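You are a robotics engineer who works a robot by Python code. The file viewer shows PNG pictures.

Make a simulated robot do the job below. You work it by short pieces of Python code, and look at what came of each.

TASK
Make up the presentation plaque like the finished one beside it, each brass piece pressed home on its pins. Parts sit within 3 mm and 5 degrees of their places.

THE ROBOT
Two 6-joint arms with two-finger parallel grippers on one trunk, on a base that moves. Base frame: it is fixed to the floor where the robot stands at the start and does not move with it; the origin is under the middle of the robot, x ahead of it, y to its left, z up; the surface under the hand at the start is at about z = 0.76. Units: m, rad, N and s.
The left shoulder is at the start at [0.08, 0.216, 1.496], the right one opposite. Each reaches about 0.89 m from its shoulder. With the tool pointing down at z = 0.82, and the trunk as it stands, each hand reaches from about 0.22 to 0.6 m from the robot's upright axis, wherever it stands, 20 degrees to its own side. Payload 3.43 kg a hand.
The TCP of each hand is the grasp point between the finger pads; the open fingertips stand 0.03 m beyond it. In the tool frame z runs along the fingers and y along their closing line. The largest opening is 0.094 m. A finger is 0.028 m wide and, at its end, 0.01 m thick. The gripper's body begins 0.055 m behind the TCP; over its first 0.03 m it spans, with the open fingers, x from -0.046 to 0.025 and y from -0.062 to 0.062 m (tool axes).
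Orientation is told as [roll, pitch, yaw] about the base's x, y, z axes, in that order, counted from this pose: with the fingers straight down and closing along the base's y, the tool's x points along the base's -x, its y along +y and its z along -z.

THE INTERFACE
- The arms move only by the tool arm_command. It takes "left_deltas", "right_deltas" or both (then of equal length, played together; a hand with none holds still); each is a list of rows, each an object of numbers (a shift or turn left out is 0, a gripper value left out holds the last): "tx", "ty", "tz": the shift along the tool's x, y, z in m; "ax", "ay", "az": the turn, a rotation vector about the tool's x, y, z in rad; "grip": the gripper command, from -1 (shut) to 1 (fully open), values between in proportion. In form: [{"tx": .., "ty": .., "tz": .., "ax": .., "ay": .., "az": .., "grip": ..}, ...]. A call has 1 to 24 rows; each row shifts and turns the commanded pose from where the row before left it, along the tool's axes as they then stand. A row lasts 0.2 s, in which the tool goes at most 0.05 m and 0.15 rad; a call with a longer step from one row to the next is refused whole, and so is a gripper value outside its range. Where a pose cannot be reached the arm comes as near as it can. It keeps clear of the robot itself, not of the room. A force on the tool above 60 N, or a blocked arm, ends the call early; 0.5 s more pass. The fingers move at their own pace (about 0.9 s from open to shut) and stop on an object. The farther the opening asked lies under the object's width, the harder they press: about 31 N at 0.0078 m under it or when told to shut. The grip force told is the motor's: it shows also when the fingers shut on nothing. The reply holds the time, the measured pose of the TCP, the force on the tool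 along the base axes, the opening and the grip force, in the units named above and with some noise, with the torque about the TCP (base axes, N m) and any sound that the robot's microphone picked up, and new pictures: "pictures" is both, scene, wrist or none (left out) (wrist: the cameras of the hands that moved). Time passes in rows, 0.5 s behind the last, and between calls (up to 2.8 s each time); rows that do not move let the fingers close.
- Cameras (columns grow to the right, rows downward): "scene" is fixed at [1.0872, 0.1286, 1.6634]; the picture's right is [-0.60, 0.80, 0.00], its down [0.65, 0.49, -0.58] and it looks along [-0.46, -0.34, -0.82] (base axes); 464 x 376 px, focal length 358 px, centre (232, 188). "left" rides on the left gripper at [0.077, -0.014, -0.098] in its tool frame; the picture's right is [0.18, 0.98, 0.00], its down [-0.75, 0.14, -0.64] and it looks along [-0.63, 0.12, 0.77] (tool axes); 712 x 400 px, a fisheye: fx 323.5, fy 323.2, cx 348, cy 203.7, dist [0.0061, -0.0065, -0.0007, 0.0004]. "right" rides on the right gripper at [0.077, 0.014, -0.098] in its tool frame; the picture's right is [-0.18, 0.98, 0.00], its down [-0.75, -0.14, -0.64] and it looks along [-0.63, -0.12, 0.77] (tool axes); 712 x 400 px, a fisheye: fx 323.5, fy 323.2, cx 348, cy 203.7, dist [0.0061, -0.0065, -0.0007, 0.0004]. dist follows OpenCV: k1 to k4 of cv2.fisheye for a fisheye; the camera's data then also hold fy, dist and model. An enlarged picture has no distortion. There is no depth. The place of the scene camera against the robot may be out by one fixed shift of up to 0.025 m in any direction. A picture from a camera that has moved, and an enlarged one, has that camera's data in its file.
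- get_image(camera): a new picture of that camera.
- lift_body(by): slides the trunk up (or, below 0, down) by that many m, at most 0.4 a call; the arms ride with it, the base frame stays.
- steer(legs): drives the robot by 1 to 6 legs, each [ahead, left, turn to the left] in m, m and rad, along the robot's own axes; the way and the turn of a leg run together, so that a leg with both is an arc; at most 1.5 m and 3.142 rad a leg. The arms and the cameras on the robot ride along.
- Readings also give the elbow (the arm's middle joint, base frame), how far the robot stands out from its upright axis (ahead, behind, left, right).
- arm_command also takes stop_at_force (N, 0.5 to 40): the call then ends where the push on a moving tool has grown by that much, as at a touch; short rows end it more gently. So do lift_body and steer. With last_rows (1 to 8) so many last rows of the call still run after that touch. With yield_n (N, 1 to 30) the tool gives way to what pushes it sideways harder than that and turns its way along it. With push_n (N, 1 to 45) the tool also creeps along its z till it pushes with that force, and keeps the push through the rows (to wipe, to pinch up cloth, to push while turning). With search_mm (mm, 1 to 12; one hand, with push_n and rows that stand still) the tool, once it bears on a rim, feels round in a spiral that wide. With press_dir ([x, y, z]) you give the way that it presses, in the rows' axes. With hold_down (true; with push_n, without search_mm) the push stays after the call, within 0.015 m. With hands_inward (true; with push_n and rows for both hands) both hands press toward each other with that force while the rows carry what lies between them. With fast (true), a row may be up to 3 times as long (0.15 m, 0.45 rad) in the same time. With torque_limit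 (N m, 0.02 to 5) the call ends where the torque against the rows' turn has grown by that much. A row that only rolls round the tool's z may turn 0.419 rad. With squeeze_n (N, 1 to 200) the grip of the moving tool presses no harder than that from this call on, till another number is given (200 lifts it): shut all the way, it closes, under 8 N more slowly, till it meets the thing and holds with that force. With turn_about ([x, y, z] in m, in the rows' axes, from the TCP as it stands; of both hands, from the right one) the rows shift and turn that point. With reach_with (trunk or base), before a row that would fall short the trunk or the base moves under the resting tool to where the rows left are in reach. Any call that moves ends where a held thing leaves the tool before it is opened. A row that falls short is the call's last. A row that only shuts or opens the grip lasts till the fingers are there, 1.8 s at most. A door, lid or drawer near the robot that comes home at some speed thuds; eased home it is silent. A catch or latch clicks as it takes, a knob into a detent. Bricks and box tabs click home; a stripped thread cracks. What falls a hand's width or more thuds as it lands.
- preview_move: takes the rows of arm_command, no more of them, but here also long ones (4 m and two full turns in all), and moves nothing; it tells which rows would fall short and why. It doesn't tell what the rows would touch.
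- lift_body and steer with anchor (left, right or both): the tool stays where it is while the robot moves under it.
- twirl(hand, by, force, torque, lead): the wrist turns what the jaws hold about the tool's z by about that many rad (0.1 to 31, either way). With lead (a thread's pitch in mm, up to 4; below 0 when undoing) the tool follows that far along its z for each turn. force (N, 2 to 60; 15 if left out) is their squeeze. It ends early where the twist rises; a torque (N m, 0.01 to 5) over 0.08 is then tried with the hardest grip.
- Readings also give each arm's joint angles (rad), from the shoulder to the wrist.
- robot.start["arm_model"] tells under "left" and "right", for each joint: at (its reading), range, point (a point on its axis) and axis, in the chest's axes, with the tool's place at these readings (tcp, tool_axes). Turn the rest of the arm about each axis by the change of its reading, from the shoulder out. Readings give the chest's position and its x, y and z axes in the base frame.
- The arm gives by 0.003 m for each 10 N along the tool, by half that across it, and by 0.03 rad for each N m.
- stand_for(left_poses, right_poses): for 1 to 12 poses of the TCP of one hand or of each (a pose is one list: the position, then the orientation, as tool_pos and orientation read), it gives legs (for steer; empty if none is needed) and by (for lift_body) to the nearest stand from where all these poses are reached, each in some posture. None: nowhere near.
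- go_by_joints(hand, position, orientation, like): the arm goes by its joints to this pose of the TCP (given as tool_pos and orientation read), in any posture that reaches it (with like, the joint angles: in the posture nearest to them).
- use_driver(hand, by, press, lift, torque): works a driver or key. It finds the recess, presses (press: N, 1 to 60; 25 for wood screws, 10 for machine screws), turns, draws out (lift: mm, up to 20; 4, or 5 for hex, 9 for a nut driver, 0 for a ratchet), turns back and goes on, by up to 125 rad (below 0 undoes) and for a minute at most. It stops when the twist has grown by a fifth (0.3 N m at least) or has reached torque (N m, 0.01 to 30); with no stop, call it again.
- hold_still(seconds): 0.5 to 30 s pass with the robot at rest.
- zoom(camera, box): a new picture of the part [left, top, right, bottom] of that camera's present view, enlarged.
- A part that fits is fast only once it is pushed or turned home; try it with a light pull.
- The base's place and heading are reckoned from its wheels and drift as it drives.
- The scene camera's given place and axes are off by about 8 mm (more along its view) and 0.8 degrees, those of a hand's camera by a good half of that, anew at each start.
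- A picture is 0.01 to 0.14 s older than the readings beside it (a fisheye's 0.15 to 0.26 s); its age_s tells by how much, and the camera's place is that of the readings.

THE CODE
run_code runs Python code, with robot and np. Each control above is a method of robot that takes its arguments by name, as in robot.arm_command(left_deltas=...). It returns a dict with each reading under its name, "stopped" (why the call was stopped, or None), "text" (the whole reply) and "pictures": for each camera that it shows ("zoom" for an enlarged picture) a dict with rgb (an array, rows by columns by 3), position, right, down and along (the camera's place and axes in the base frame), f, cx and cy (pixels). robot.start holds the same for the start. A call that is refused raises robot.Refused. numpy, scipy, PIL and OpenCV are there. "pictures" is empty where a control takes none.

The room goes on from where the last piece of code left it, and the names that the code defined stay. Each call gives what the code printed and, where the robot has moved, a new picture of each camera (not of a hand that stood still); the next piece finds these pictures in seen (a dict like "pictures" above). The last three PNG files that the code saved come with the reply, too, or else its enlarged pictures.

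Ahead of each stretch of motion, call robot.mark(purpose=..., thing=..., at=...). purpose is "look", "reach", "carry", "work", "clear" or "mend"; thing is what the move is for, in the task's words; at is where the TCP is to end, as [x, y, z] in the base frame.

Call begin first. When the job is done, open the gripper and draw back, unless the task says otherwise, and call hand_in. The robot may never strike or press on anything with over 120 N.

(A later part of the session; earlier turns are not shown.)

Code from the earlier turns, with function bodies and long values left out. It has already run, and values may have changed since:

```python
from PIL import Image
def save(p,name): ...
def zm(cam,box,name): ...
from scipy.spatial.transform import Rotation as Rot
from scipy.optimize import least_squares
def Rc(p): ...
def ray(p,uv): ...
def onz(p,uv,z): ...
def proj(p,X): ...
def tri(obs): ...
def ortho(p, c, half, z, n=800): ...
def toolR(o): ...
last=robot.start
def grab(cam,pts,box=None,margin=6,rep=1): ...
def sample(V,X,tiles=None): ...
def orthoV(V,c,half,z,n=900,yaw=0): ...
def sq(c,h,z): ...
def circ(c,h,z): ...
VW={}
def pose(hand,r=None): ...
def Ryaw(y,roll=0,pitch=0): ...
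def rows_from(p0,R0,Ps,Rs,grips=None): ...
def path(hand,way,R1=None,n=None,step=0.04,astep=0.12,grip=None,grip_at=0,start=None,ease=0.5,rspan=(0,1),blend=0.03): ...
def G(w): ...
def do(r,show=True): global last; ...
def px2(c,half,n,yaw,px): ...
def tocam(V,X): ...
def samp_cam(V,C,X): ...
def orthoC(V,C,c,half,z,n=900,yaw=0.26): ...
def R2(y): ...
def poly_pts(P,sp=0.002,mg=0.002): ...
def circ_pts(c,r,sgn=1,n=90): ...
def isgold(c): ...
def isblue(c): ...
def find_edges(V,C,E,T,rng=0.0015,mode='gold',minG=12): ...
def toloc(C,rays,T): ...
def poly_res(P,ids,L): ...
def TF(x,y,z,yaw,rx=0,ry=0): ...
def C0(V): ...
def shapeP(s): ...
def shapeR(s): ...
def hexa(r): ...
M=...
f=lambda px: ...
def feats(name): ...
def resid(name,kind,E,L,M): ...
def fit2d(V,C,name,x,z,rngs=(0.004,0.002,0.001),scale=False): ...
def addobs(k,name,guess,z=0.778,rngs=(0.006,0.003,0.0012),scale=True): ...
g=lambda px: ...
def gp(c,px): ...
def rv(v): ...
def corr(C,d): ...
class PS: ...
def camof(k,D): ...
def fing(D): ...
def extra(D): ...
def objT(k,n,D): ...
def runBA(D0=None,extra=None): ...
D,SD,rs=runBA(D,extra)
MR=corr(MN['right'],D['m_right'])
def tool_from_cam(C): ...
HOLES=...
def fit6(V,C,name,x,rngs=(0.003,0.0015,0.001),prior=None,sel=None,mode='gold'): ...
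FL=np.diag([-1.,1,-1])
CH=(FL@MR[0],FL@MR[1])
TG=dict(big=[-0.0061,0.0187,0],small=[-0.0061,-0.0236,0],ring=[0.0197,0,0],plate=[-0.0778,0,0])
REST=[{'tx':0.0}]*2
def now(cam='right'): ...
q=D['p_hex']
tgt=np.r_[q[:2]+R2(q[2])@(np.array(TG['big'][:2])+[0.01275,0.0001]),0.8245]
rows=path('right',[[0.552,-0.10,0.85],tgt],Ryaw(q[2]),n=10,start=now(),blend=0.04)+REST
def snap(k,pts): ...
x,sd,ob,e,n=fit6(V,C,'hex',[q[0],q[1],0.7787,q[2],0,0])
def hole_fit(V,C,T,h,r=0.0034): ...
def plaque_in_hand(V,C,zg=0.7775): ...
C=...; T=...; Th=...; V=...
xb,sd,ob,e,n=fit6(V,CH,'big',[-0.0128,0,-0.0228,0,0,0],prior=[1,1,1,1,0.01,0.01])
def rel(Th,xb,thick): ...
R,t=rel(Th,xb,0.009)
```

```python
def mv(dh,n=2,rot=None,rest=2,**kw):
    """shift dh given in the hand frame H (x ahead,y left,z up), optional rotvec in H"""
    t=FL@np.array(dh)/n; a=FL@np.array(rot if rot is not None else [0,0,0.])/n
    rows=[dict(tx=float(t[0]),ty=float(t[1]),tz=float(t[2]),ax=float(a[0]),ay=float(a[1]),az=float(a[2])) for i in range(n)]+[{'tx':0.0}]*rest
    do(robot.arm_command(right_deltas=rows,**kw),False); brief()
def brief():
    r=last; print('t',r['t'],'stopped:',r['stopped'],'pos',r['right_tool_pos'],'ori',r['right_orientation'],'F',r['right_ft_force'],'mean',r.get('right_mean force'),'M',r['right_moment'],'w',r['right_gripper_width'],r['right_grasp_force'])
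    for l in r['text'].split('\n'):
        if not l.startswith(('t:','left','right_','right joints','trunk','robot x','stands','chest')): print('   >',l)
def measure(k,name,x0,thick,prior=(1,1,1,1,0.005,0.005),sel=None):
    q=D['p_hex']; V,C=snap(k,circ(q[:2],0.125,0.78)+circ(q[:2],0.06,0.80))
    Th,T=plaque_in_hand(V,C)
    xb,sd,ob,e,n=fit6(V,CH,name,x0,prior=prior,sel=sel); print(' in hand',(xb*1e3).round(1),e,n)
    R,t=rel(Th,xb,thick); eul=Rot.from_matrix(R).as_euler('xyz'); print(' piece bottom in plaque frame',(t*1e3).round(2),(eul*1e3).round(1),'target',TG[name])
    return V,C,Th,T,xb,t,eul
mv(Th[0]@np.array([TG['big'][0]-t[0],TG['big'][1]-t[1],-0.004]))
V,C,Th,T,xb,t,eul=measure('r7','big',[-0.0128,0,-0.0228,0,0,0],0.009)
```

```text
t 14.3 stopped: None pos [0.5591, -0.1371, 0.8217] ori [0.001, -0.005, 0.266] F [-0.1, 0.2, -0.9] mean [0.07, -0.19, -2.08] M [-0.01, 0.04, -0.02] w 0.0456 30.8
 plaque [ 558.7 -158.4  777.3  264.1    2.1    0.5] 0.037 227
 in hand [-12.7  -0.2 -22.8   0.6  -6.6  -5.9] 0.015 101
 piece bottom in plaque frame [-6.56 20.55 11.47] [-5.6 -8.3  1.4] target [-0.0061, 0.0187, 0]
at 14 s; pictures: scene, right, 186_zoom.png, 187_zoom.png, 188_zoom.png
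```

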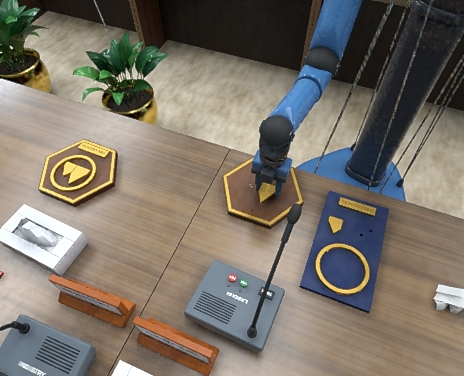

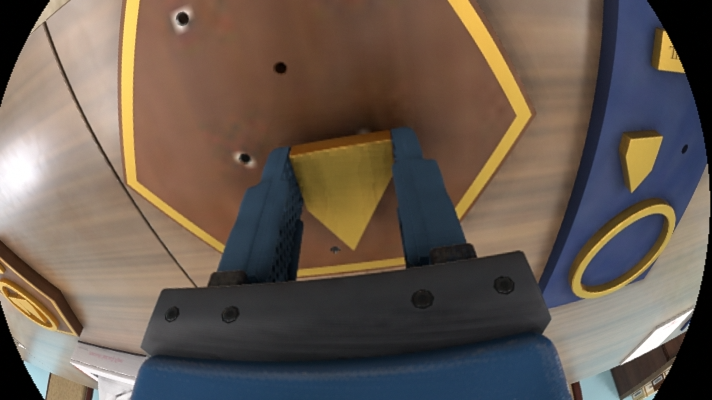

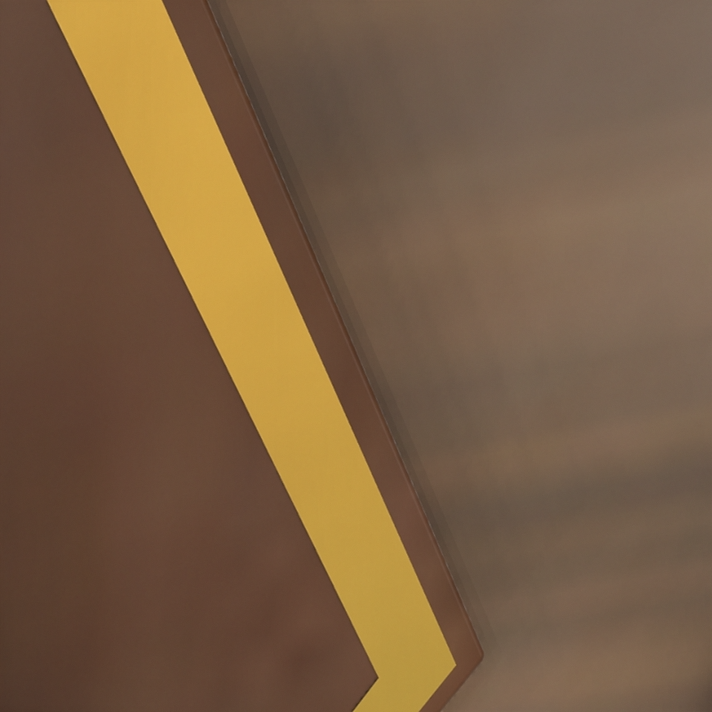

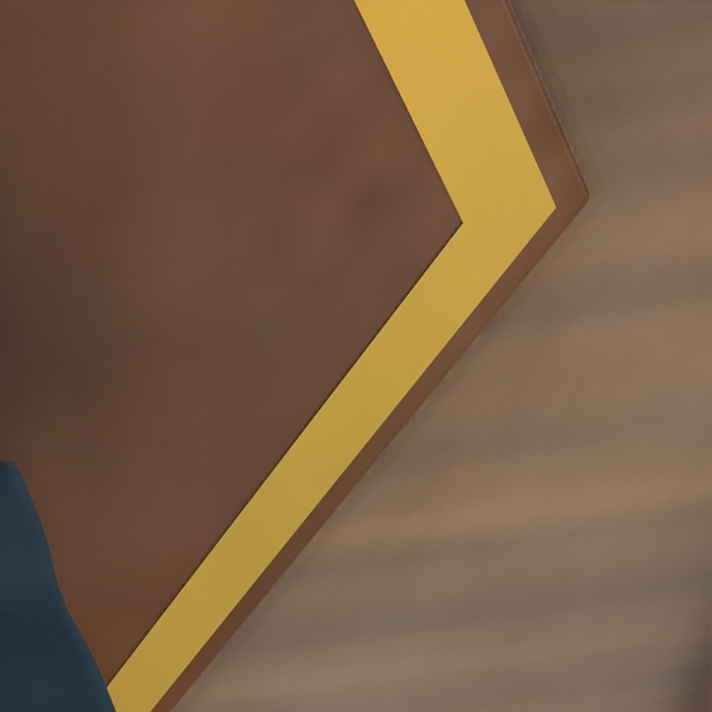

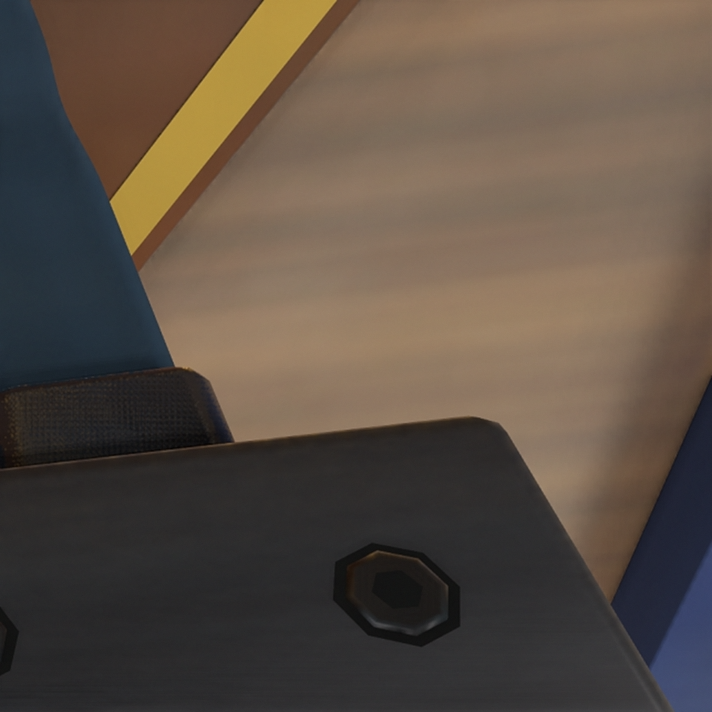

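```python
def tiny():
    Image.fromarray(np.zeros((8,8,3),np.uint8)).save('t.png')
do(robot.hold_still(seconds=0.6),False); brief()
V,C,Th,T,xb,t,eul=measure('r8','big',[-0.0128,0,-0.0228,0,0,0],0.009)
for k in ['r6','r7','r8']:
    Ck=corr(C0(VW[k]),D['m_right']); p,R=tool_from_cam(Ck); print(k,p.round(4),Rot.from_matrix(R@FL).as_euler('xyz').round(4),VW[k]['st']['right_tool_pos'],VW[k]['st']['right_joint angles'],VW[k]['p']['age_s'])
    Th_,_=plaque_in_hand(VW[k],Ck); print('   hand in plaque',(-Th_[0].T@Th_[1]*1e3).round(2),(Rot.from_matrix(Th_[0].T).as_euler('xyz')*1e3).round(1))
tiny()
```

```text
t 14.9 stopped: None pos [0.5593, -0.1372, 0.8218] ori [0.001, -0.005, 0.266] F [-0.4, 0.5, -1.5] mean [-0.36, -0.17, -1.49] M [0.01, 0.03, 0.0] w 0.0456 30.5
 plaque [ 558.4 -158.4  777.1  264.2    2.1    1.1] 0.038 224
 in hand [-12.7  -0.1 -22.7  -0.2  -8.8  -5.6] 0.009 98
 piece bottom in plaque frame [-6.3  20.4  11.76] [-7.6 -8.4  0.3] target [-0.0061, 0.0187, 0]
r6 [ 0.5615 -0.138   0.8245] [ 0.0007 -0.0041  0.2663] [0.5624, -0.1386, 0.8257] [-0.157, 0.379, 0.0, 1.391, 0.002, -1.765, -0.108] 0.233
 plaque [ 557.8 -157.1  776.9  266.     3.5   -8.6] 0.036 218
   hand in plaque [ 9.   17.66 47.42] [-2.9  4.5  0.3]
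r7 [ 0.5591 -0.1368  0.8206] [ 0.0032 -0.0019  0.2649] [0.5591, -0.1371, 0.8217] [-0.162, 0.368, 0.0, 1.393, 0.002, -1.758, -0.103] 0.228
 plaque [ 558.7 -158.4  777.3  264.1    2.1    0.5] 0.037 227
   hand in plaque [ 6.02 20.75 43.26] [ 1.1 -2.4  0.8]
r8 [ 0.5592 -0.1369  0.8207] [ 0.0032 -0.0018  0.2647] [0.5593, -0.1372, 0.8218] [-0.162, 0.37, 0.0, 1.393, 0.002, -1.758, -0.103] 0.225
 plaque [ 558.4 -158.4  777.1  264.2    2.1    1.1] 0.038 224
   hand in plaque [ 6.26 20.57 43.54] [ 1.2 -2.8  0.5]
at 15 s; pictures: scene, t.png
```

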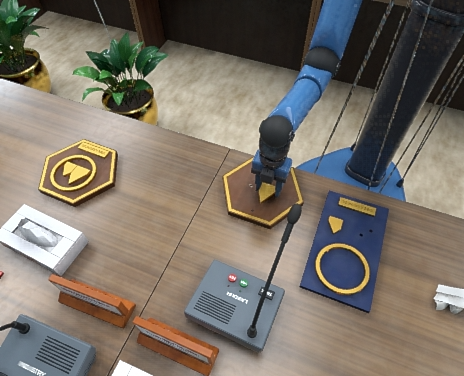

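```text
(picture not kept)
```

```python
def rowH(dh,rot=(0,0,0),**k):
    t=FL@np.array(dh,float); a=FL@np.array(rot,float)
    return dict(tx=float(t[0]),ty=float(t[1]),tz=float(t[2]),ax=float(a[0]),ay=float(a[1]),az=float(a[2]),**k)
rows=[rowH([0.0002,-0.0016,-0.0005])]+[rowH([0,0,-0.0015])]*3+[rowH([0,0,-0.002])]*3+REST
do(robot.arm_command(right_deltas=rows,stop_at_force=4),False); brief()
V,C,Th,T,xb,t,eul=measure('r9','big',[-0.0128,0,-0.0228,0,0,0],0.009); tiny()
```

```text
t 16.7 stopped: stopped in row 6 (right hand): the force on the tool changed by as much as was asked; the commanded pose now lies on the row's line, as far along as the tool got pos [0.5597, -0.1382, 0.8179] ori [0.002, -0.003, 0.266] F [-0.2, -0.1, -1.7] mean None M [-0.02, 0.01, -0.03] w 0.0456 30.8
   > stopped in row 6 (right hand): the force on the tool changed by as much as was asked; the commanded pose now lies on the row's line, as far along as the tool got
 plaque [ 556.9 -158.1  778.2  263.2    0.5   -0.7] 0.036 226
 in hand [-12.5  -0.2 -23.1   0.4  -9.9  -8.9] 0.013 104
 piece bottom in plaque frame [-5.79 19.12  6.22] [ -9.2 -11.5  -0.2] target [-0.0061, 0.0187, 0]
at 17 s; pictures: scene, right, t.png
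```

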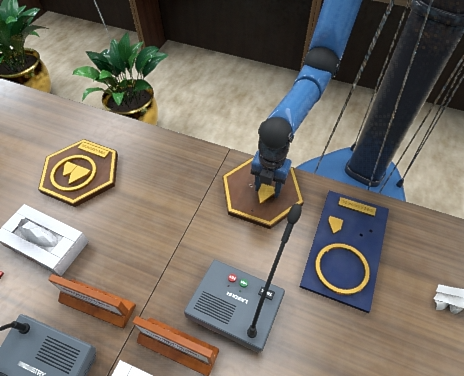

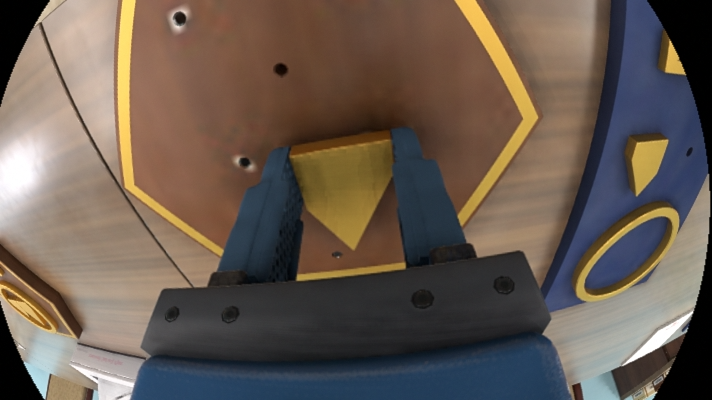

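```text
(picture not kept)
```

```python
robot.mark(purpose='work',thing='big brass peak: press onto its pins',at=[0.5595,-0.138,0.81])
do(robot.arm_command(right_deltas=[{'tx':0.0}]*8,push_n=15),False); brief()
V,C,Th,T,xb,t,eul=measure('r10','big',[-0.0128,0,-0.0228,0,0,0],0.009,prior=(1,1,1,1,0.02,0.02))
Image.fromarray(orthoC(V,C,T[1][:2]+R2(0.266)@[0.012,0.012],0.055,T[1][2],801,0.266)).save('o1.png')
```

```text
t 18.5 stopped: None pos [0.5597, -0.1383, 0.8102] ori [-0.001, -0.007, 0.265] F [-2.6, -4.2, 12.6] mean [-1.33, -3.07, 8.59] M [-0.04, 0.14, -0.01] w 0.0456 30.6
   > heard: snap
 plaque [ 557.7 -158.5  777.   264.9    0.5   -0.8] 0.033 189
 in hand [-12.5  -0.1 -23.1  -1.2 -14.   -8.6] 0.008 99
 piece bottom in plaque frame [-5.59 19.04 -0.43] [-16.6 -14.3  -2.5] target [-0.0061, 0.0187, 0]
at 19 s; pictures: scene, right, o1.png
```

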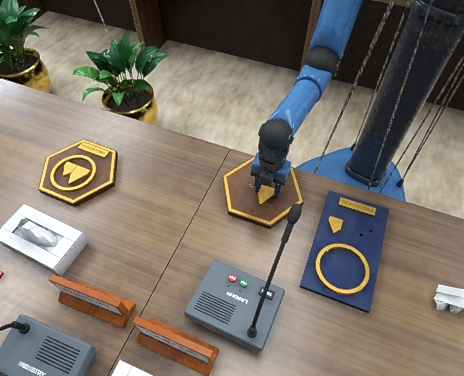

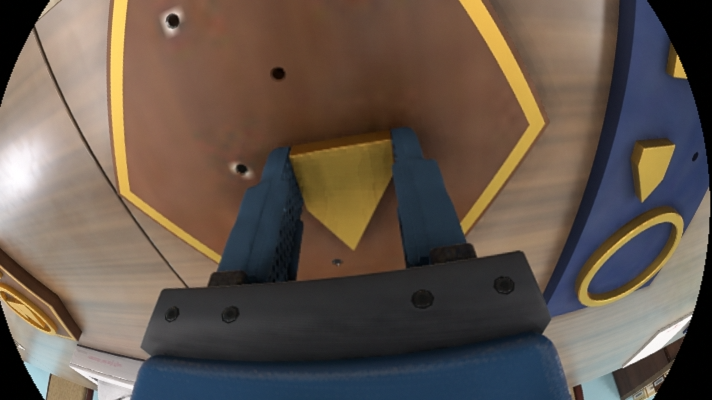

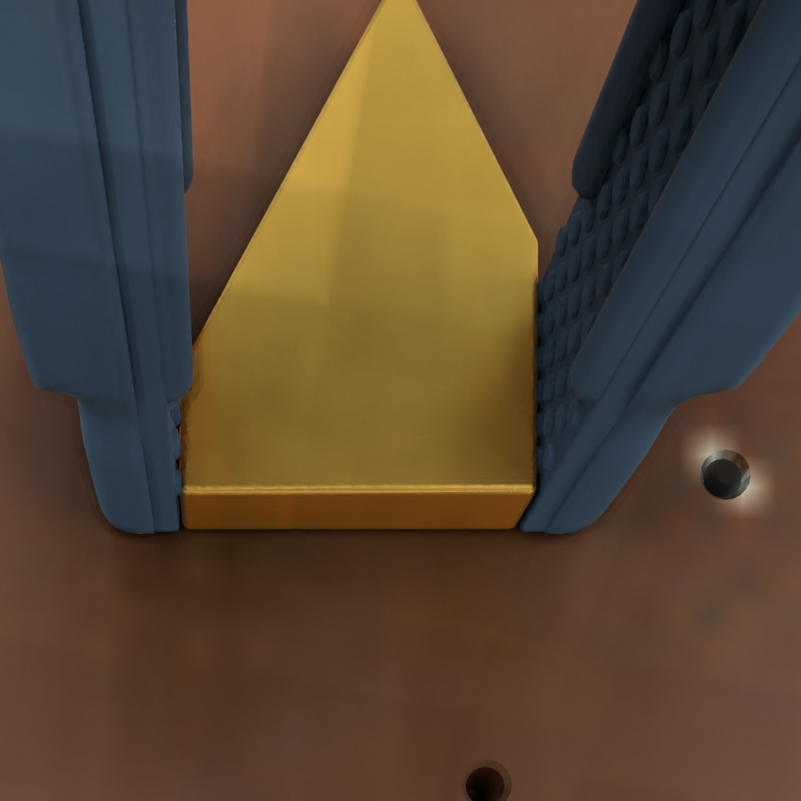

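```python
do(robot.hold_still(seconds=0.5),False); brief()
fz=last['right_mean force'][2]
up=float(np.clip((fz+4.0)*0.0003,0.001,0.006)); print(up)
robot.mark(purpose='work',thing='big brass peak: light pull to check the fit',at=[0.5597,-0.138,0.811])
mv([0,0,up],n=3,rest=3)
V,C,Th,T,xb,t,eul=measure('r11','big',[-0.0128,0,-0.0228,0,0,0],0.009,prior=(1,1,1,1,0.02,0.02)); tiny()
```

```text
t 19.0 stopped: None pos [0.5598, -0.1383, 0.8101] ori [0.001, -0.007, 0.265] F [-2.1, -3.7, 12.6] mean [-1.83, -3.45, 12.48] M [-0.05, 0.13, -0.01] w 0.0456 31.0
0.004944
t 20.3 stopped: None pos [0.5599, -0.1383, 0.8101] ori [0.002, -0.002, 0.265] F [-0.8, -2.7, 3.0] mean [0.54, -2.3, 2.61] M [-0.07, 0.12, -0.02] w 0.0456 31.6
 plaque [ 558.3 -158.7  777.5  266.2    1.8   -2.2] 0.032 189
 in hand [-12.6  -0.2 -23.    0.6  -8.4  -8.7] 0.009 102
 piece bottom in plaque frame [-5.61 19.01 -0.41] [ -8.7 -10.5  -0.8] target [-0.0061, 0.0187, 0]
at 20 s; pictures: scene, t.png
```

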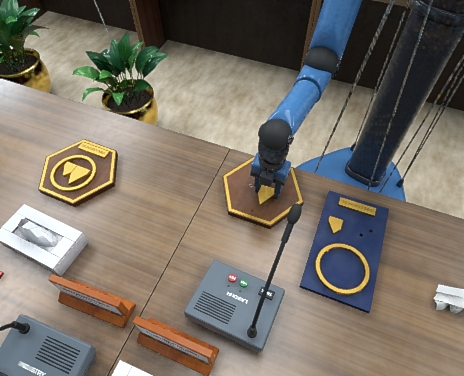

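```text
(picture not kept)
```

```python
mv([0,0,0.0036],n=3,rest=3)
V,C,Th,T,xb,t,eul=measure('r12','big',[-0.0128,0,-0.0228,0,0,0],0.009,prior=(1,1,1,1,0.02,0.02)); tiny()
```

```text
t 21.6 stopped: None pos [0.5593, -0.1375, 0.8104] ori [0.0, -0.003, 0.267] F [-0.7, -0.4, -5.1] mean [0.05, -1.0, -3.92] M [-0.09, 0.0, 0.05] w 0.0456 30.6
 plaque [ 557.3 -157.4  777.8  267.3    2.4   -0.7] 0.032 190
 in hand [-12.5  -0.1 -23.1   0.6 -10.6 -10.1] 0.01 102
 piece bottom in plaque frame [-5.56 19.   -0.49] [-11.1 -11.2  -1.1] target [-0.0061, 0.0187, 0]
at 22 s; pictures: scene, t.png
```

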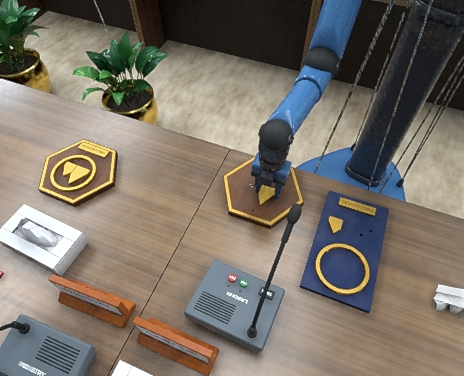

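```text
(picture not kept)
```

```python
YW=0.266+np.pi/2
q=D['p_small']; gs=np.r_[q[:2]+R2(0.266)@[0.0242,0.0015],0.8045]; print(gs)
p0,R0=pose('right'); p0=p0+[0,0,0.002]
robot.mark(purpose='clear',thing='big brass peak',at=[0.5593,-0.1375,0.84])
do(robot.arm_command(right_deltas=[{'grip':G(0.062)}]),False); brief()
rows=path('right',[[p0[0],p0[1],0.855],[gs[0],gs[1],0.855],[gs[0],gs[1],0.828]],Ryaw(YW),n=17,start=(p0,R0),rspan=(0.06,0.97),ease=0.3,blend=0.035)+REST
print(max(np.linalg.norm([r.get('ax',0),r.get('ay',0),r.get('az',0)]) for r in rows))
robot.mark(purpose='reach',thing='small brass peak',at=[float(v) for v in gs])
do(robot.arm_command(right_deltas=rows),False); brief()
V,C=snap('r13',circ(gs[:2],0.1,0.78))
def onpad(V,C,name,z):
    q=D['p_'+name]; x,sd,ob,e,n=fit6(V,C,name,[q[0],q[1],z,q[2],0,0],rngs=(0.005,0.0025,0.001),prior=[1,1,0.002,1 if name!='ring' else 1e-4,0.004,0.004])
    T=TF(*x); p,R=tool_from_cam(C); Rh=R@FL; Th=(Rh.T@T[0],Rh.T@(T[1]-p))
    print(name,(x*1e3).round(1),e,n,'in hand',(Th[1]*1e3).round(1),(Rot.from_matrix(Th[0]).as_euler('xyz')*1e3).round(1)); return Th,T
Ts,T=onpad(V,C,'small',0.7805); onpad(V,C,'plate',0.7788)
Image.fromarray(orthoC(V,C,gs[:2],0.1,0.7805,901,0.266)).save('o1.png')
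```

```text
[0.5417974  0.06743719 0.8045    ]
t 22.5 stopped: None pos [0.5591, -0.1366, 0.8126] ori [0.0, -0.003, 0.267] F [0.2, 0.0, -0.1] mean [-0.24, -0.19, -2.6] M [-0.01, -0.03, -0.01] w 0.0623 0.1
0.11664211968661886
t 26.5 stopped: None pos [0.5414, 0.0665, 0.8271] ori [-0.005, 0.002, 1.843] F [-0.1, -0.1, 0.5] mean [0.13, -0.02, -0.03] M [-0.02, 0.0, 0.0] w 0.0623 0.0
small [518.1  59.7 781.6 273.8  -0.7  -0.8] 0.011 91 in hand [ -1.4  23.2 -44.5] [    3.4     3.9 -1567.8]
plate [447.8  87.1 777.3 290.9 -35.   26.9] 0.012 94 in hand [ 43.9  83.7 -48.4] [  -30.8    31.5 -1550.6]
at 26 s; pictures: scene, right, o1.png
```

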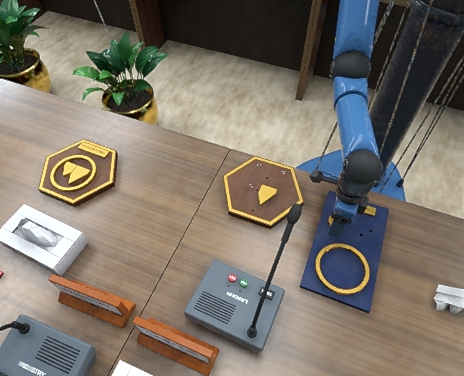

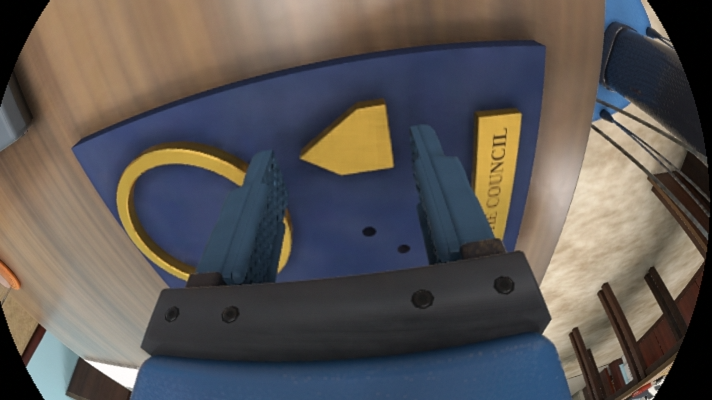

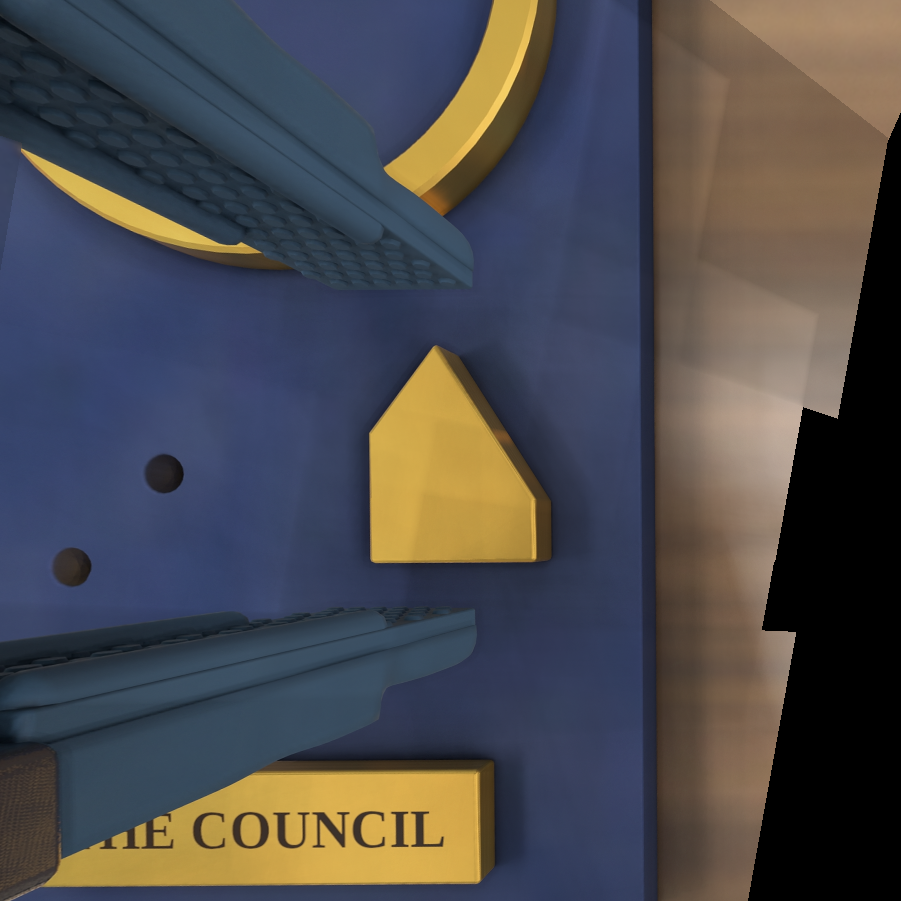

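```python
rows=[rowH([0.0001,-0.0011,-0.008]),rowH([0,0,-0.009]),rowH([0,0,-0.005])]
do(robot.arm_command(right_deltas=rows,stop_at_force=6),False); brief()
if not last['stopped']:
    do(robot.arm_command(right_deltas=[{'grip':-1}]),False); brief()
V,C=snap('r14',circ(gs[:2],0.07,0.78))
xs,sd,ob,e,n=fit6(V,CH,'small',[-0.0015,0.0243,-0.0228,-np.pi/2,0,0],prior=[1,1,1,1,0.01,0.01]); print((xs*1e3).round(1),e,n)
Image.fromarray(orthoC(V,CH,[0.0,0],0.05,-0.03,800,-np.pi/2)).save('o1.png')
```

```text
t 27.7 stopped: None pos [0.5425, 0.0692, 0.8056] ori [-0.005, 0.002, 1.841] F [0.3, -0.4, 0.2] mean None M [0.01, 0.03, 0.01] w 0.0623 0.0
t 28.7 stopped: None pos [0.5422, 0.0688, 0.8055] ori [-0.003, 0.002, 1.841] F [0.3, -0.2, -0.6] mean [-0.32, -0.19, 0.06] M [0.02, 0.01, 0.0] w 0.0478 30.6
[    0.1    23.5   -25.3 -1572.1    38.     -3.8] 0.029 88
at 29 s; pictures: scene, right, o1.png
```

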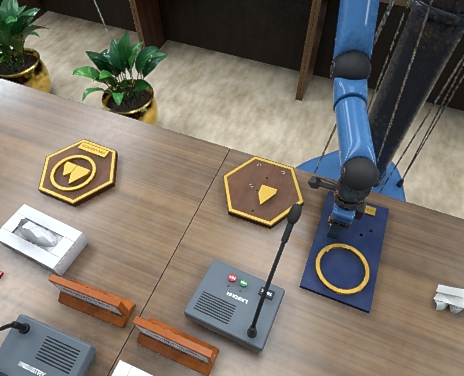

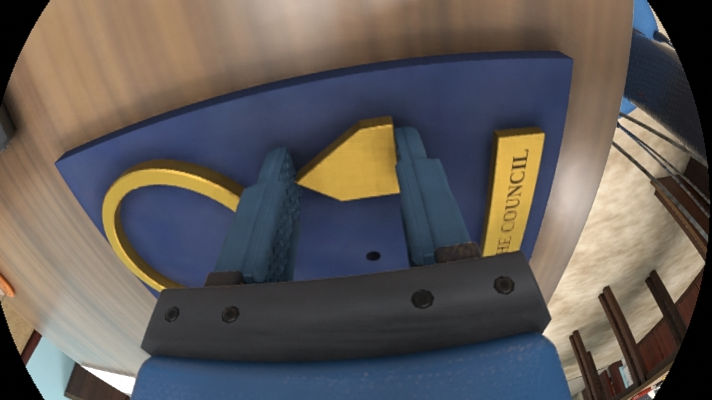

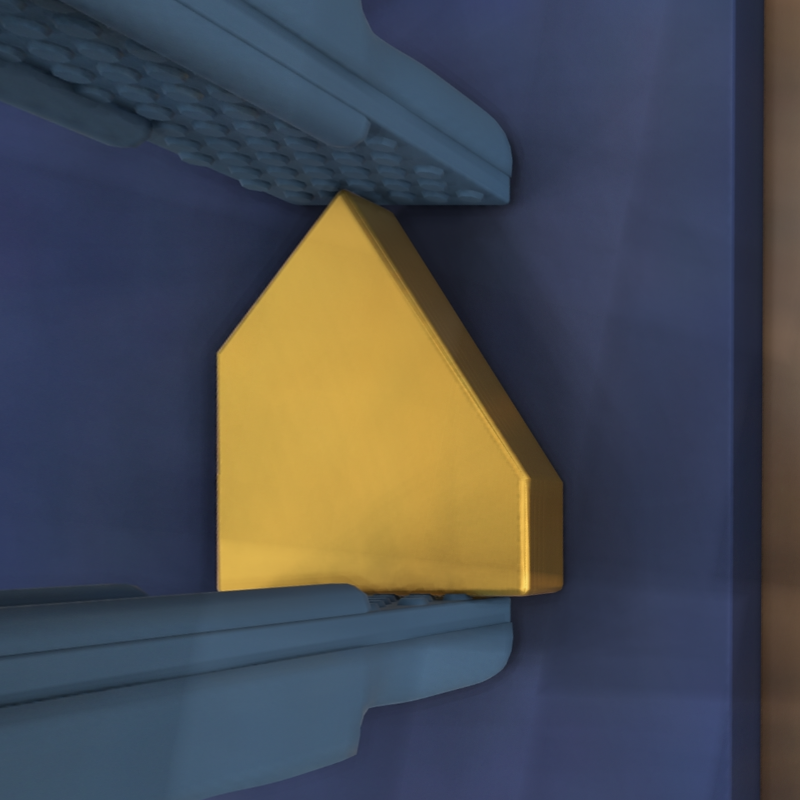

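```python
selS=lambda k,E:(E[:,4]!=0)
xs,sd,ob,e,n=fit6(V,CH,'small',[-0.001,0.024,-0.0235,-np.pi/2,0,0],prior=[1,1,1,1,0.005,0.005],sel=selS); print((xs*1e3).round(1),e,n)
TG['small']=[-0.0058,-0.0233,0]; PQ=np.array([0.5577,-0.1578,0.7775,0.2655])
def tcp_for(name,xh,h,thick):
    yaw=PQ[3]-xh[3]
    base=PQ[:2]+R2(PQ[3])@np.array(TG[name][:2])
    return np.r_[base-R2(yaw)@xh[:2],PQ[2]+h+thick-xh[2]],yaw
tgt,yw=tcp_for('small',xs,0.0135,0.009); print(tgt,yw)
p0,R0=pose('right')
rows=[rowH([0,0,0.004]),rowH([0,0,0.009])]
rows+=path('right',[[p0[0],p0[1],0.85],[tgt[0],tgt[1],0.85],tgt],Ryaw(yw),n=11,start=(p0+[0,0,0.013],R0),blend=0.025,step=0.04)+REST
print(max(np.linalg.norm([r.get('tx',0),r.get('ty',0),r.get('tz',0)]) for r in rows))
robot.mark(purpose='carry',thing='small brass peak',at=[float(tgt[0]),float(tgt[1]),float(tgt[2]-0.0135)])
do(robot.arm_command(right_deltas=rows),False); brief()
V,C,Th,T,xs,t,eul=measure('r15','small',xs,0.009,sel=selS)
Image.fromarray(orthoC(V,C,T[1][:2],0.125,T[1][2],901,0.266)).save('o1.png')
VW['s_pad2']=grab('scene',circ([0.51,0.1],0.08,0.80))
Image.fromarray(orthoC(VW['s_pad2'],corr(C0(VW['s_pad2']),D['m_scene']),D['p_small'][:2]+R2(0.266)@[0.02,0.04],0.08,0.773,801,0.266)).save('o2.png')
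```

```text
[   -1.8    24.    -22.2 -1562.      2.3    11.2] 0.01 69
[ 0.58097626 -0.17393636  0.82216734] 1.827507006750413
0.03300536259647255
t 31.8 stopped: None pos [0.5825, -0.1742, 0.8209] ori [0.002, 0.001, 1.826] F [0.3, 0.3, -0.9] mean [0.25, -0.04, -0.99] M [0.0, 0.0, -0.03] w 0.0478 30.8
 plaque [ 557.2 -156.8  776.   267.1   -1.2   -2.9] 0.035 199
 in hand [   -1.2    23.7   -23.4 -1556.9     0.4     8.2] 0.042 68
 piece bottom in plaque frame [ -5.27 -24.27  10.36] [ 1.  13.5  1.7] target [-0.0058, -0.0233, 0]
at 32 s; pictures: scene, right, o1.png, o2.png
```

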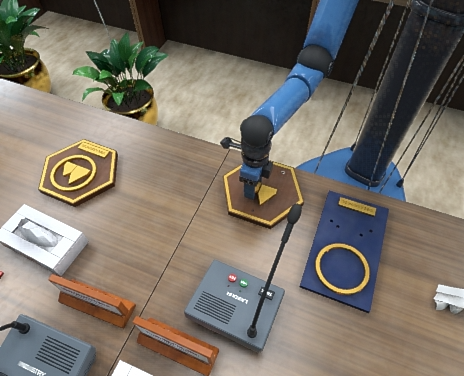

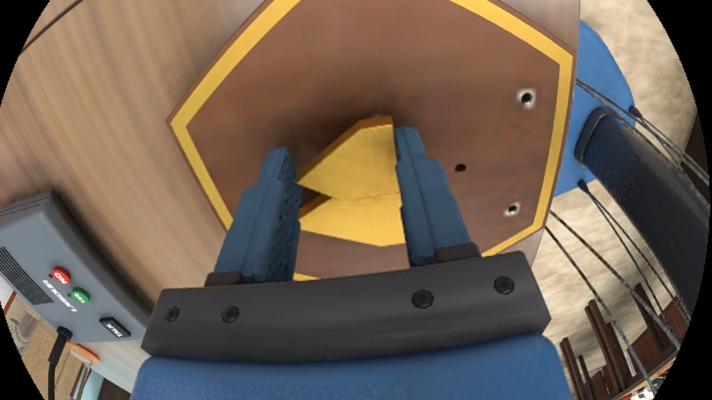

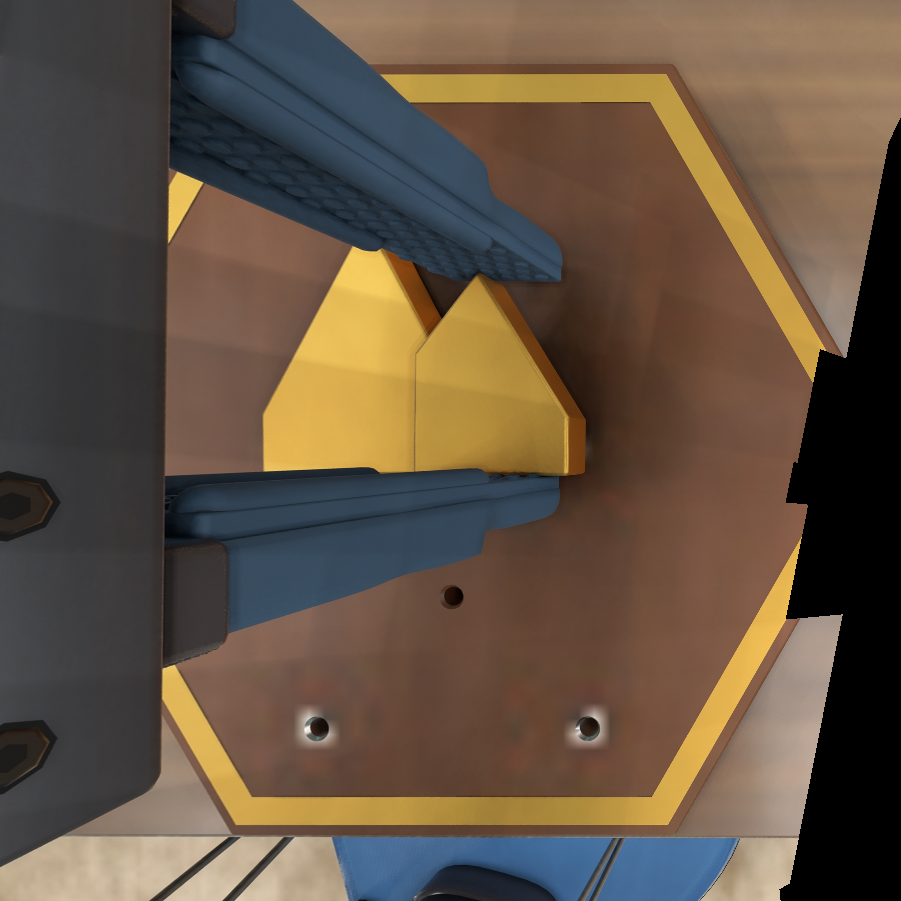

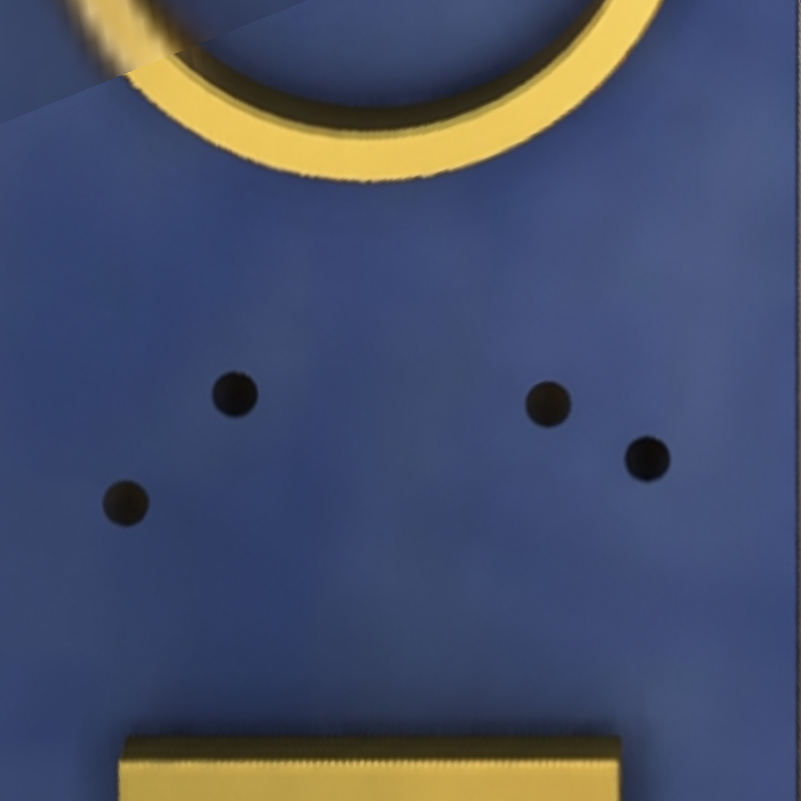

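```python
TG['small']=[-0.00595,-0.0235,0]
mv(Th[0]@np.array([TG['small'][0]-t[0],(TG['small'][1]-t[1])*0.6,-0.0005]),n=1)
V,C,Th,T,xs2,t,eul=measure('r16','small',[-0.0012,0.0237,-0.0234,-1.56,0,0.005],0.009,sel=selS,prior=(1,1,0.0002,1,0.003,0.003))
Image.fromarray(orthoC(V,CH,[0.0,0],0.05,-0.03,800,-np.pi/2)).save('o1.png')
```

```text
t 32.6 stopped: None pos [0.5808, -0.1744, 0.82] ori [0.002, 0.0, 1.826] F [0.0, -0.4, -0.8] mean [-0.06, 0.3, -1.23] M [0.03, -0.01, 0.05] w 0.0478 30.9
 plaque [ 556.6 -158.2  776.1  266.     1.3    1.4] 0.036 199
 in hand [   -1.2    23.7   -23.4 -1560.4    -0.2     4.9] 0.029 69
 piece bottom in plaque frame [ -6.06 -23.01  10.18] [-1.   7.5 -2. ] target [-0.00595, -0.0235, 0]
at 33 s; pictures: scene, o1.png
```

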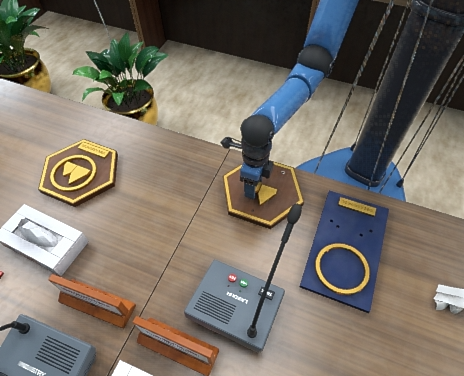

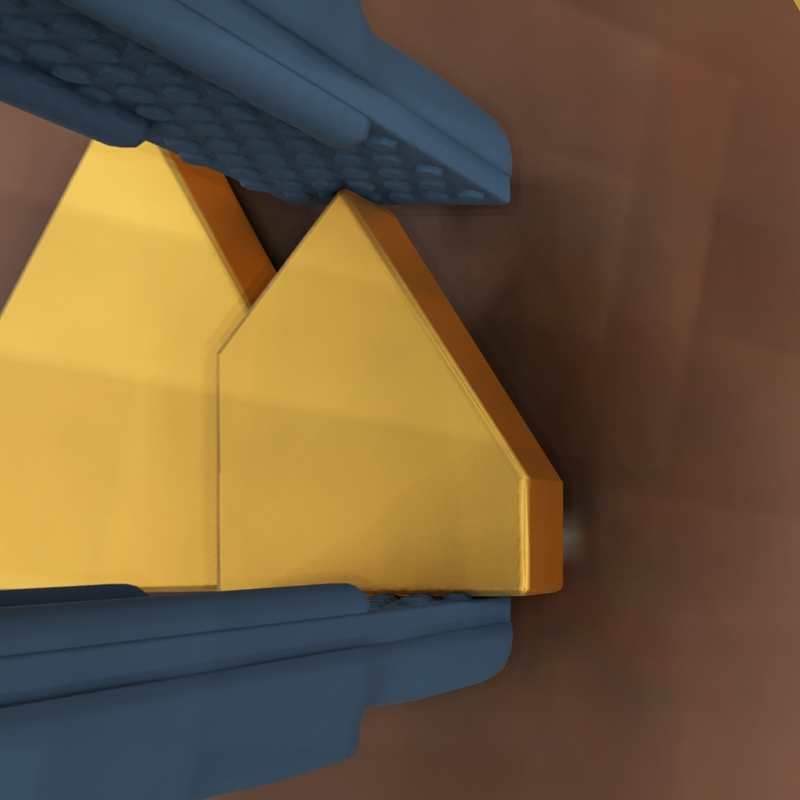

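```python
rows=[rowH([-0.0002,0,-0.001])]+[rowH([0,0,-0.0015])]*5
do(robot.arm_command(right_deltas=rows,stop_at_force=4),False); brief()
V,C,Th,T,xs2,t,eul=measure('r17','small',[-0.0012,0.0237,-0.0234,-1.56,0,0.005],0.009,sel=selS,prior=(1,1,0.0002,1,0.003,0.003)); tiny()
```

```text
t 34.2 stopped: stopped in row 5 (right hand): the force on the tool changed by as much as was asked; the commanded pose now lies on the row's line, as far along as the tool got pos [0.5806, -0.174, 0.8187] ori [0.002, 0.0, 1.826] F [0.9, -0.6, -2.1] mean None M [-0.03, 0.0, 0.01] w 0.0478 30.6
   > stopped in row 5 (right hand): the force on the tool changed by as much as was asked; the commanded pose now lies on the row's line, as far along as the tool got
 plaque [ 556.8 -157.2  776.3  266.2    0.3   -2. ] 0.033 194
 in hand [   -1.2    23.7   -23.4 -1560.4     0.2     4.6] 0.036 69
 piece bottom in plaque frame [ -5.92 -23.85   6.86] [-0.8  8.2 -0.3] target [-0.00595, -0.0235, 0]
at 34 s; pictures: scene, t.png
```

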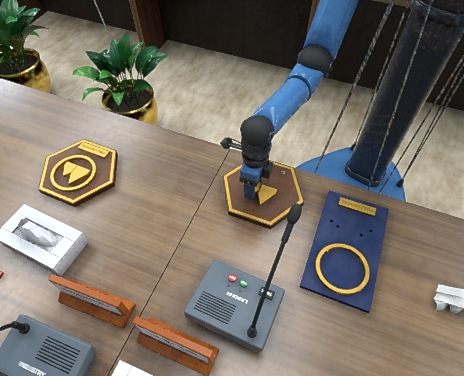

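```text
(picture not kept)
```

```python
robot.mark(purpose='work',thing='small brass peak: press onto its pins',at=[0.5806,-0.174,0.81])
do(robot.arm_command(right_deltas=[rowH([0.0003,0,0])]+[{'tx':0.0}]*7,push_n=15),False); brief()
V,C,Th,T,xs2,t,eul=measure('r18','small',[-0.0012,0.0237,-0.0234,-1.56,0,0.005],0.009,sel=selS,prior=(1,1,0.001,1,0.02,0.02))
Image.fromarray(orthoC(V,C,T[1][:2]+R2(0.266)@[0.018,-0.012],0.055,T[1][2],801,0.266)).save('o1.png')
```

```text
t 36.1 stopped: None pos [0.5803, -0.1745, 0.8117] ori [0.002, -0.001, 1.831] F [-0.5, 0.3, 10.0] mean [-0.18, 0.49, 10.97] M [-0.02, 0.13, 0.13] w 0.0478 30.8
 plaque [ 557.2 -157.2  775.9  265.3    0.     1. ] 0.034 187
 in hand [   -1.1    23.7   -23.6 -1564.6     4.6    -1. ] 0.03 68
 piece bottom in plaque frame [ -5.58 -23.08   2.98] [ 2.9  0.7 -1.2] target [-0.00595, -0.0235, 0]
at 36 s; pictures: scene, right, o1.png
```

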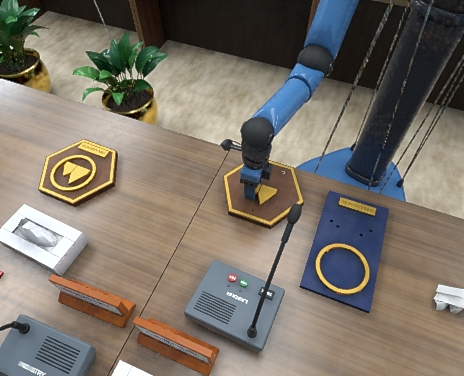

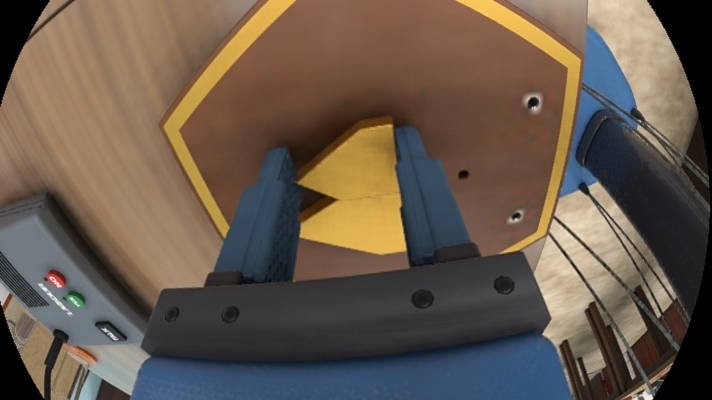

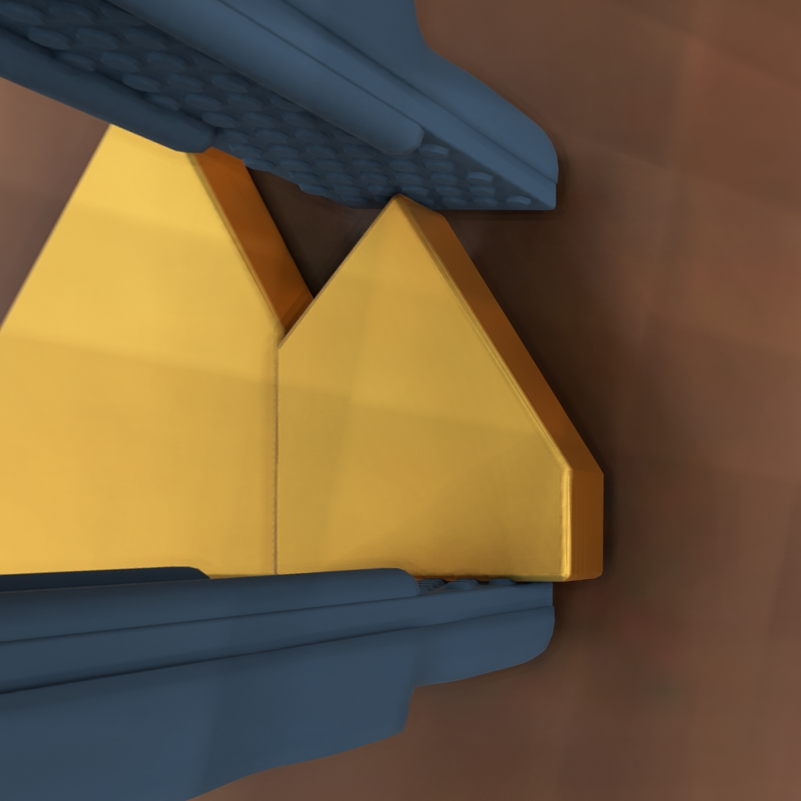

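```python
do(robot.arm_command(right_deltas=[{'tx':0.0}]*8,push_n=23),False); brief()
V,C,Th,T,xs2,t,eul=measure('r19','small',[-0.0012,0.0237,-0.0234,-1.56,0,0.005],0.009,sel=selS,prior=(1,1,0.001,1,0.02,0.02))
Image.fromarray(orthoC(V,C,T[1][:2]+R2(0.266)@[0.018,-0.012],0.055,T[1][2],801,0.266)).save('o1.png')
```

```text
t 37.8 stopped: None pos [0.5808, -0.1731, 0.8101] ori [-0.001, 0.004, 1.831] F [-4.7, 0.5, 21.6] mean [-2.59, 0.06, 19.38] M [-0.1, 0.16, 0.12] w 0.0478 31.0
   > heard: snap
 plaque [ 557.  -156.6  776.5  266.3   -0.3    1.2] 0.035 183
 in hand [   -1.2    23.8   -23.1 -1561.2    10.7    10.1] 0.013 69
 piece bottom in plaque frame [ -5.74 -23.18  -0.34] [6.2 9.1 1.9] target [-0.00595, -0.0235, 0]
at 38 s; pictures: scene, o1.png
```

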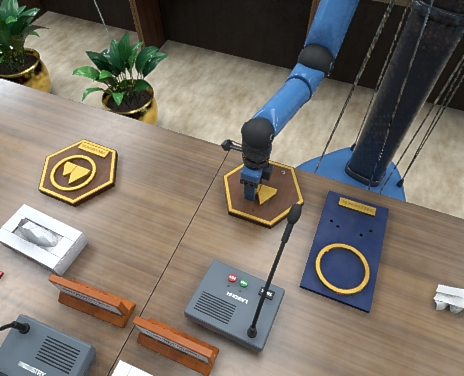

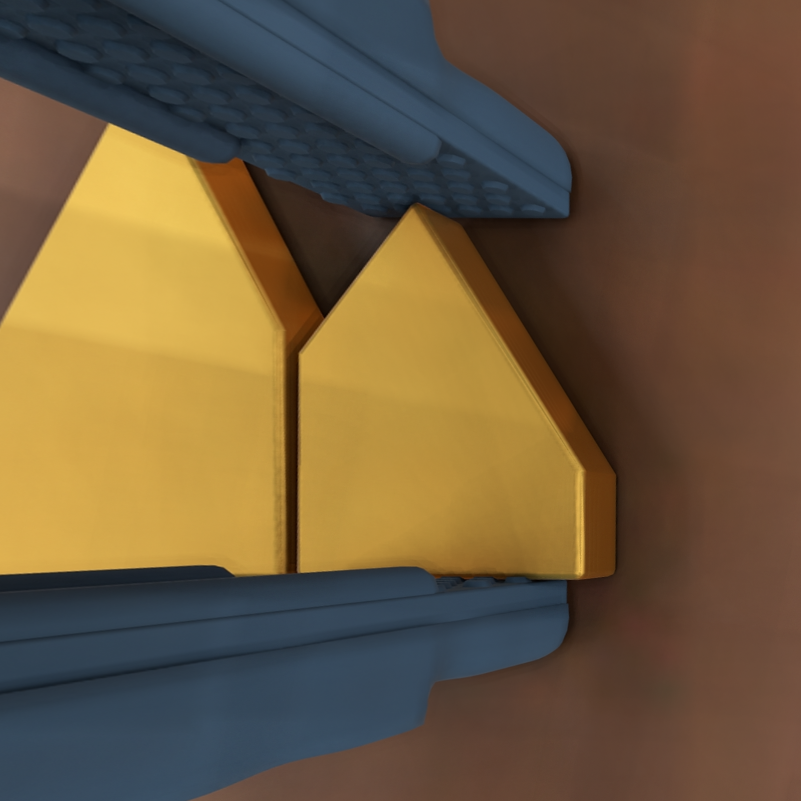

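```python
robot.mark(purpose='work',thing='small brass peak: light pull to check the fit',at=[0.5808,-0.1735,0.811])
mv([0,0,0.012],n=5,rest=3)
V,C,Th,T,xs2,t,eul=measure('r20','small',[-0.0012,0.0237,-0.0234,-1.56,0,0.005],0.009,sel=selS,prior=(1,1,0.001,1,0.02,0.02)); tiny()
def cv(k,m):
    V=VW[k]; C=corr(C0(V),D[m]); p=dict(V['p']); p['position']=C[0]; p['right'],p['down'],p['along']=C[1].T; return p
print('mic',tri([(cv('s_pad','m_scene'),(294.5,213)),(cv('l0','m_left'),(77,220)),(cv('l1','m_left'),(57,325))]))
q=D['p_ring']; gr=np.r_[q[:2]+R2(0.266)@[-0.0598,0],0.8045]; print(gr)
p0,R0=pose('right')
print(robot.preview_move(right_deltas=path('right',[[p0[0],p0[1],0.85],[gr[0],gr[1],0.85],gr],Ryaw(YW),n=14))['text'])
```

```text
t 39.5 stopped: None pos [0.5798, -0.1742, 0.81] ori [0.0, 0.0, 1.829] F [1.3, 2.2, -0.3] mean [2.1, 1.01, -0.63] M [0.03, -0.09, 0.0] w 0.0478 30.5
 plaque [ 555.4 -158.3  777.8  262.     1.8    0.7] 0.036 183
 in hand [   -1.2    23.8   -23.  -1561.4    11.5     9.8] 0.014 69
 piece bottom in plaque frame [ -5.74 -23.21  -0.28] [9.8 9.  4.6] target [-0.00595, -0.0235, 0]
mic (array([0.71080513, 0.01027508, 1.01168718]), [np.float64(0.0009680315129473032), np.float64(0.0005879795216961594), np.float64(0.0007044145677750035)])
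[0.57854825 0.12298429 0.8045    ]
every row is in reach
at 40 s; pictures: scene, t.png
```

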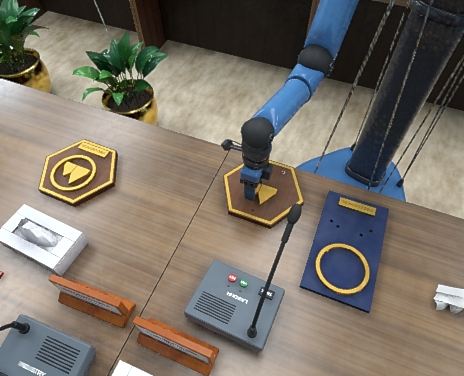

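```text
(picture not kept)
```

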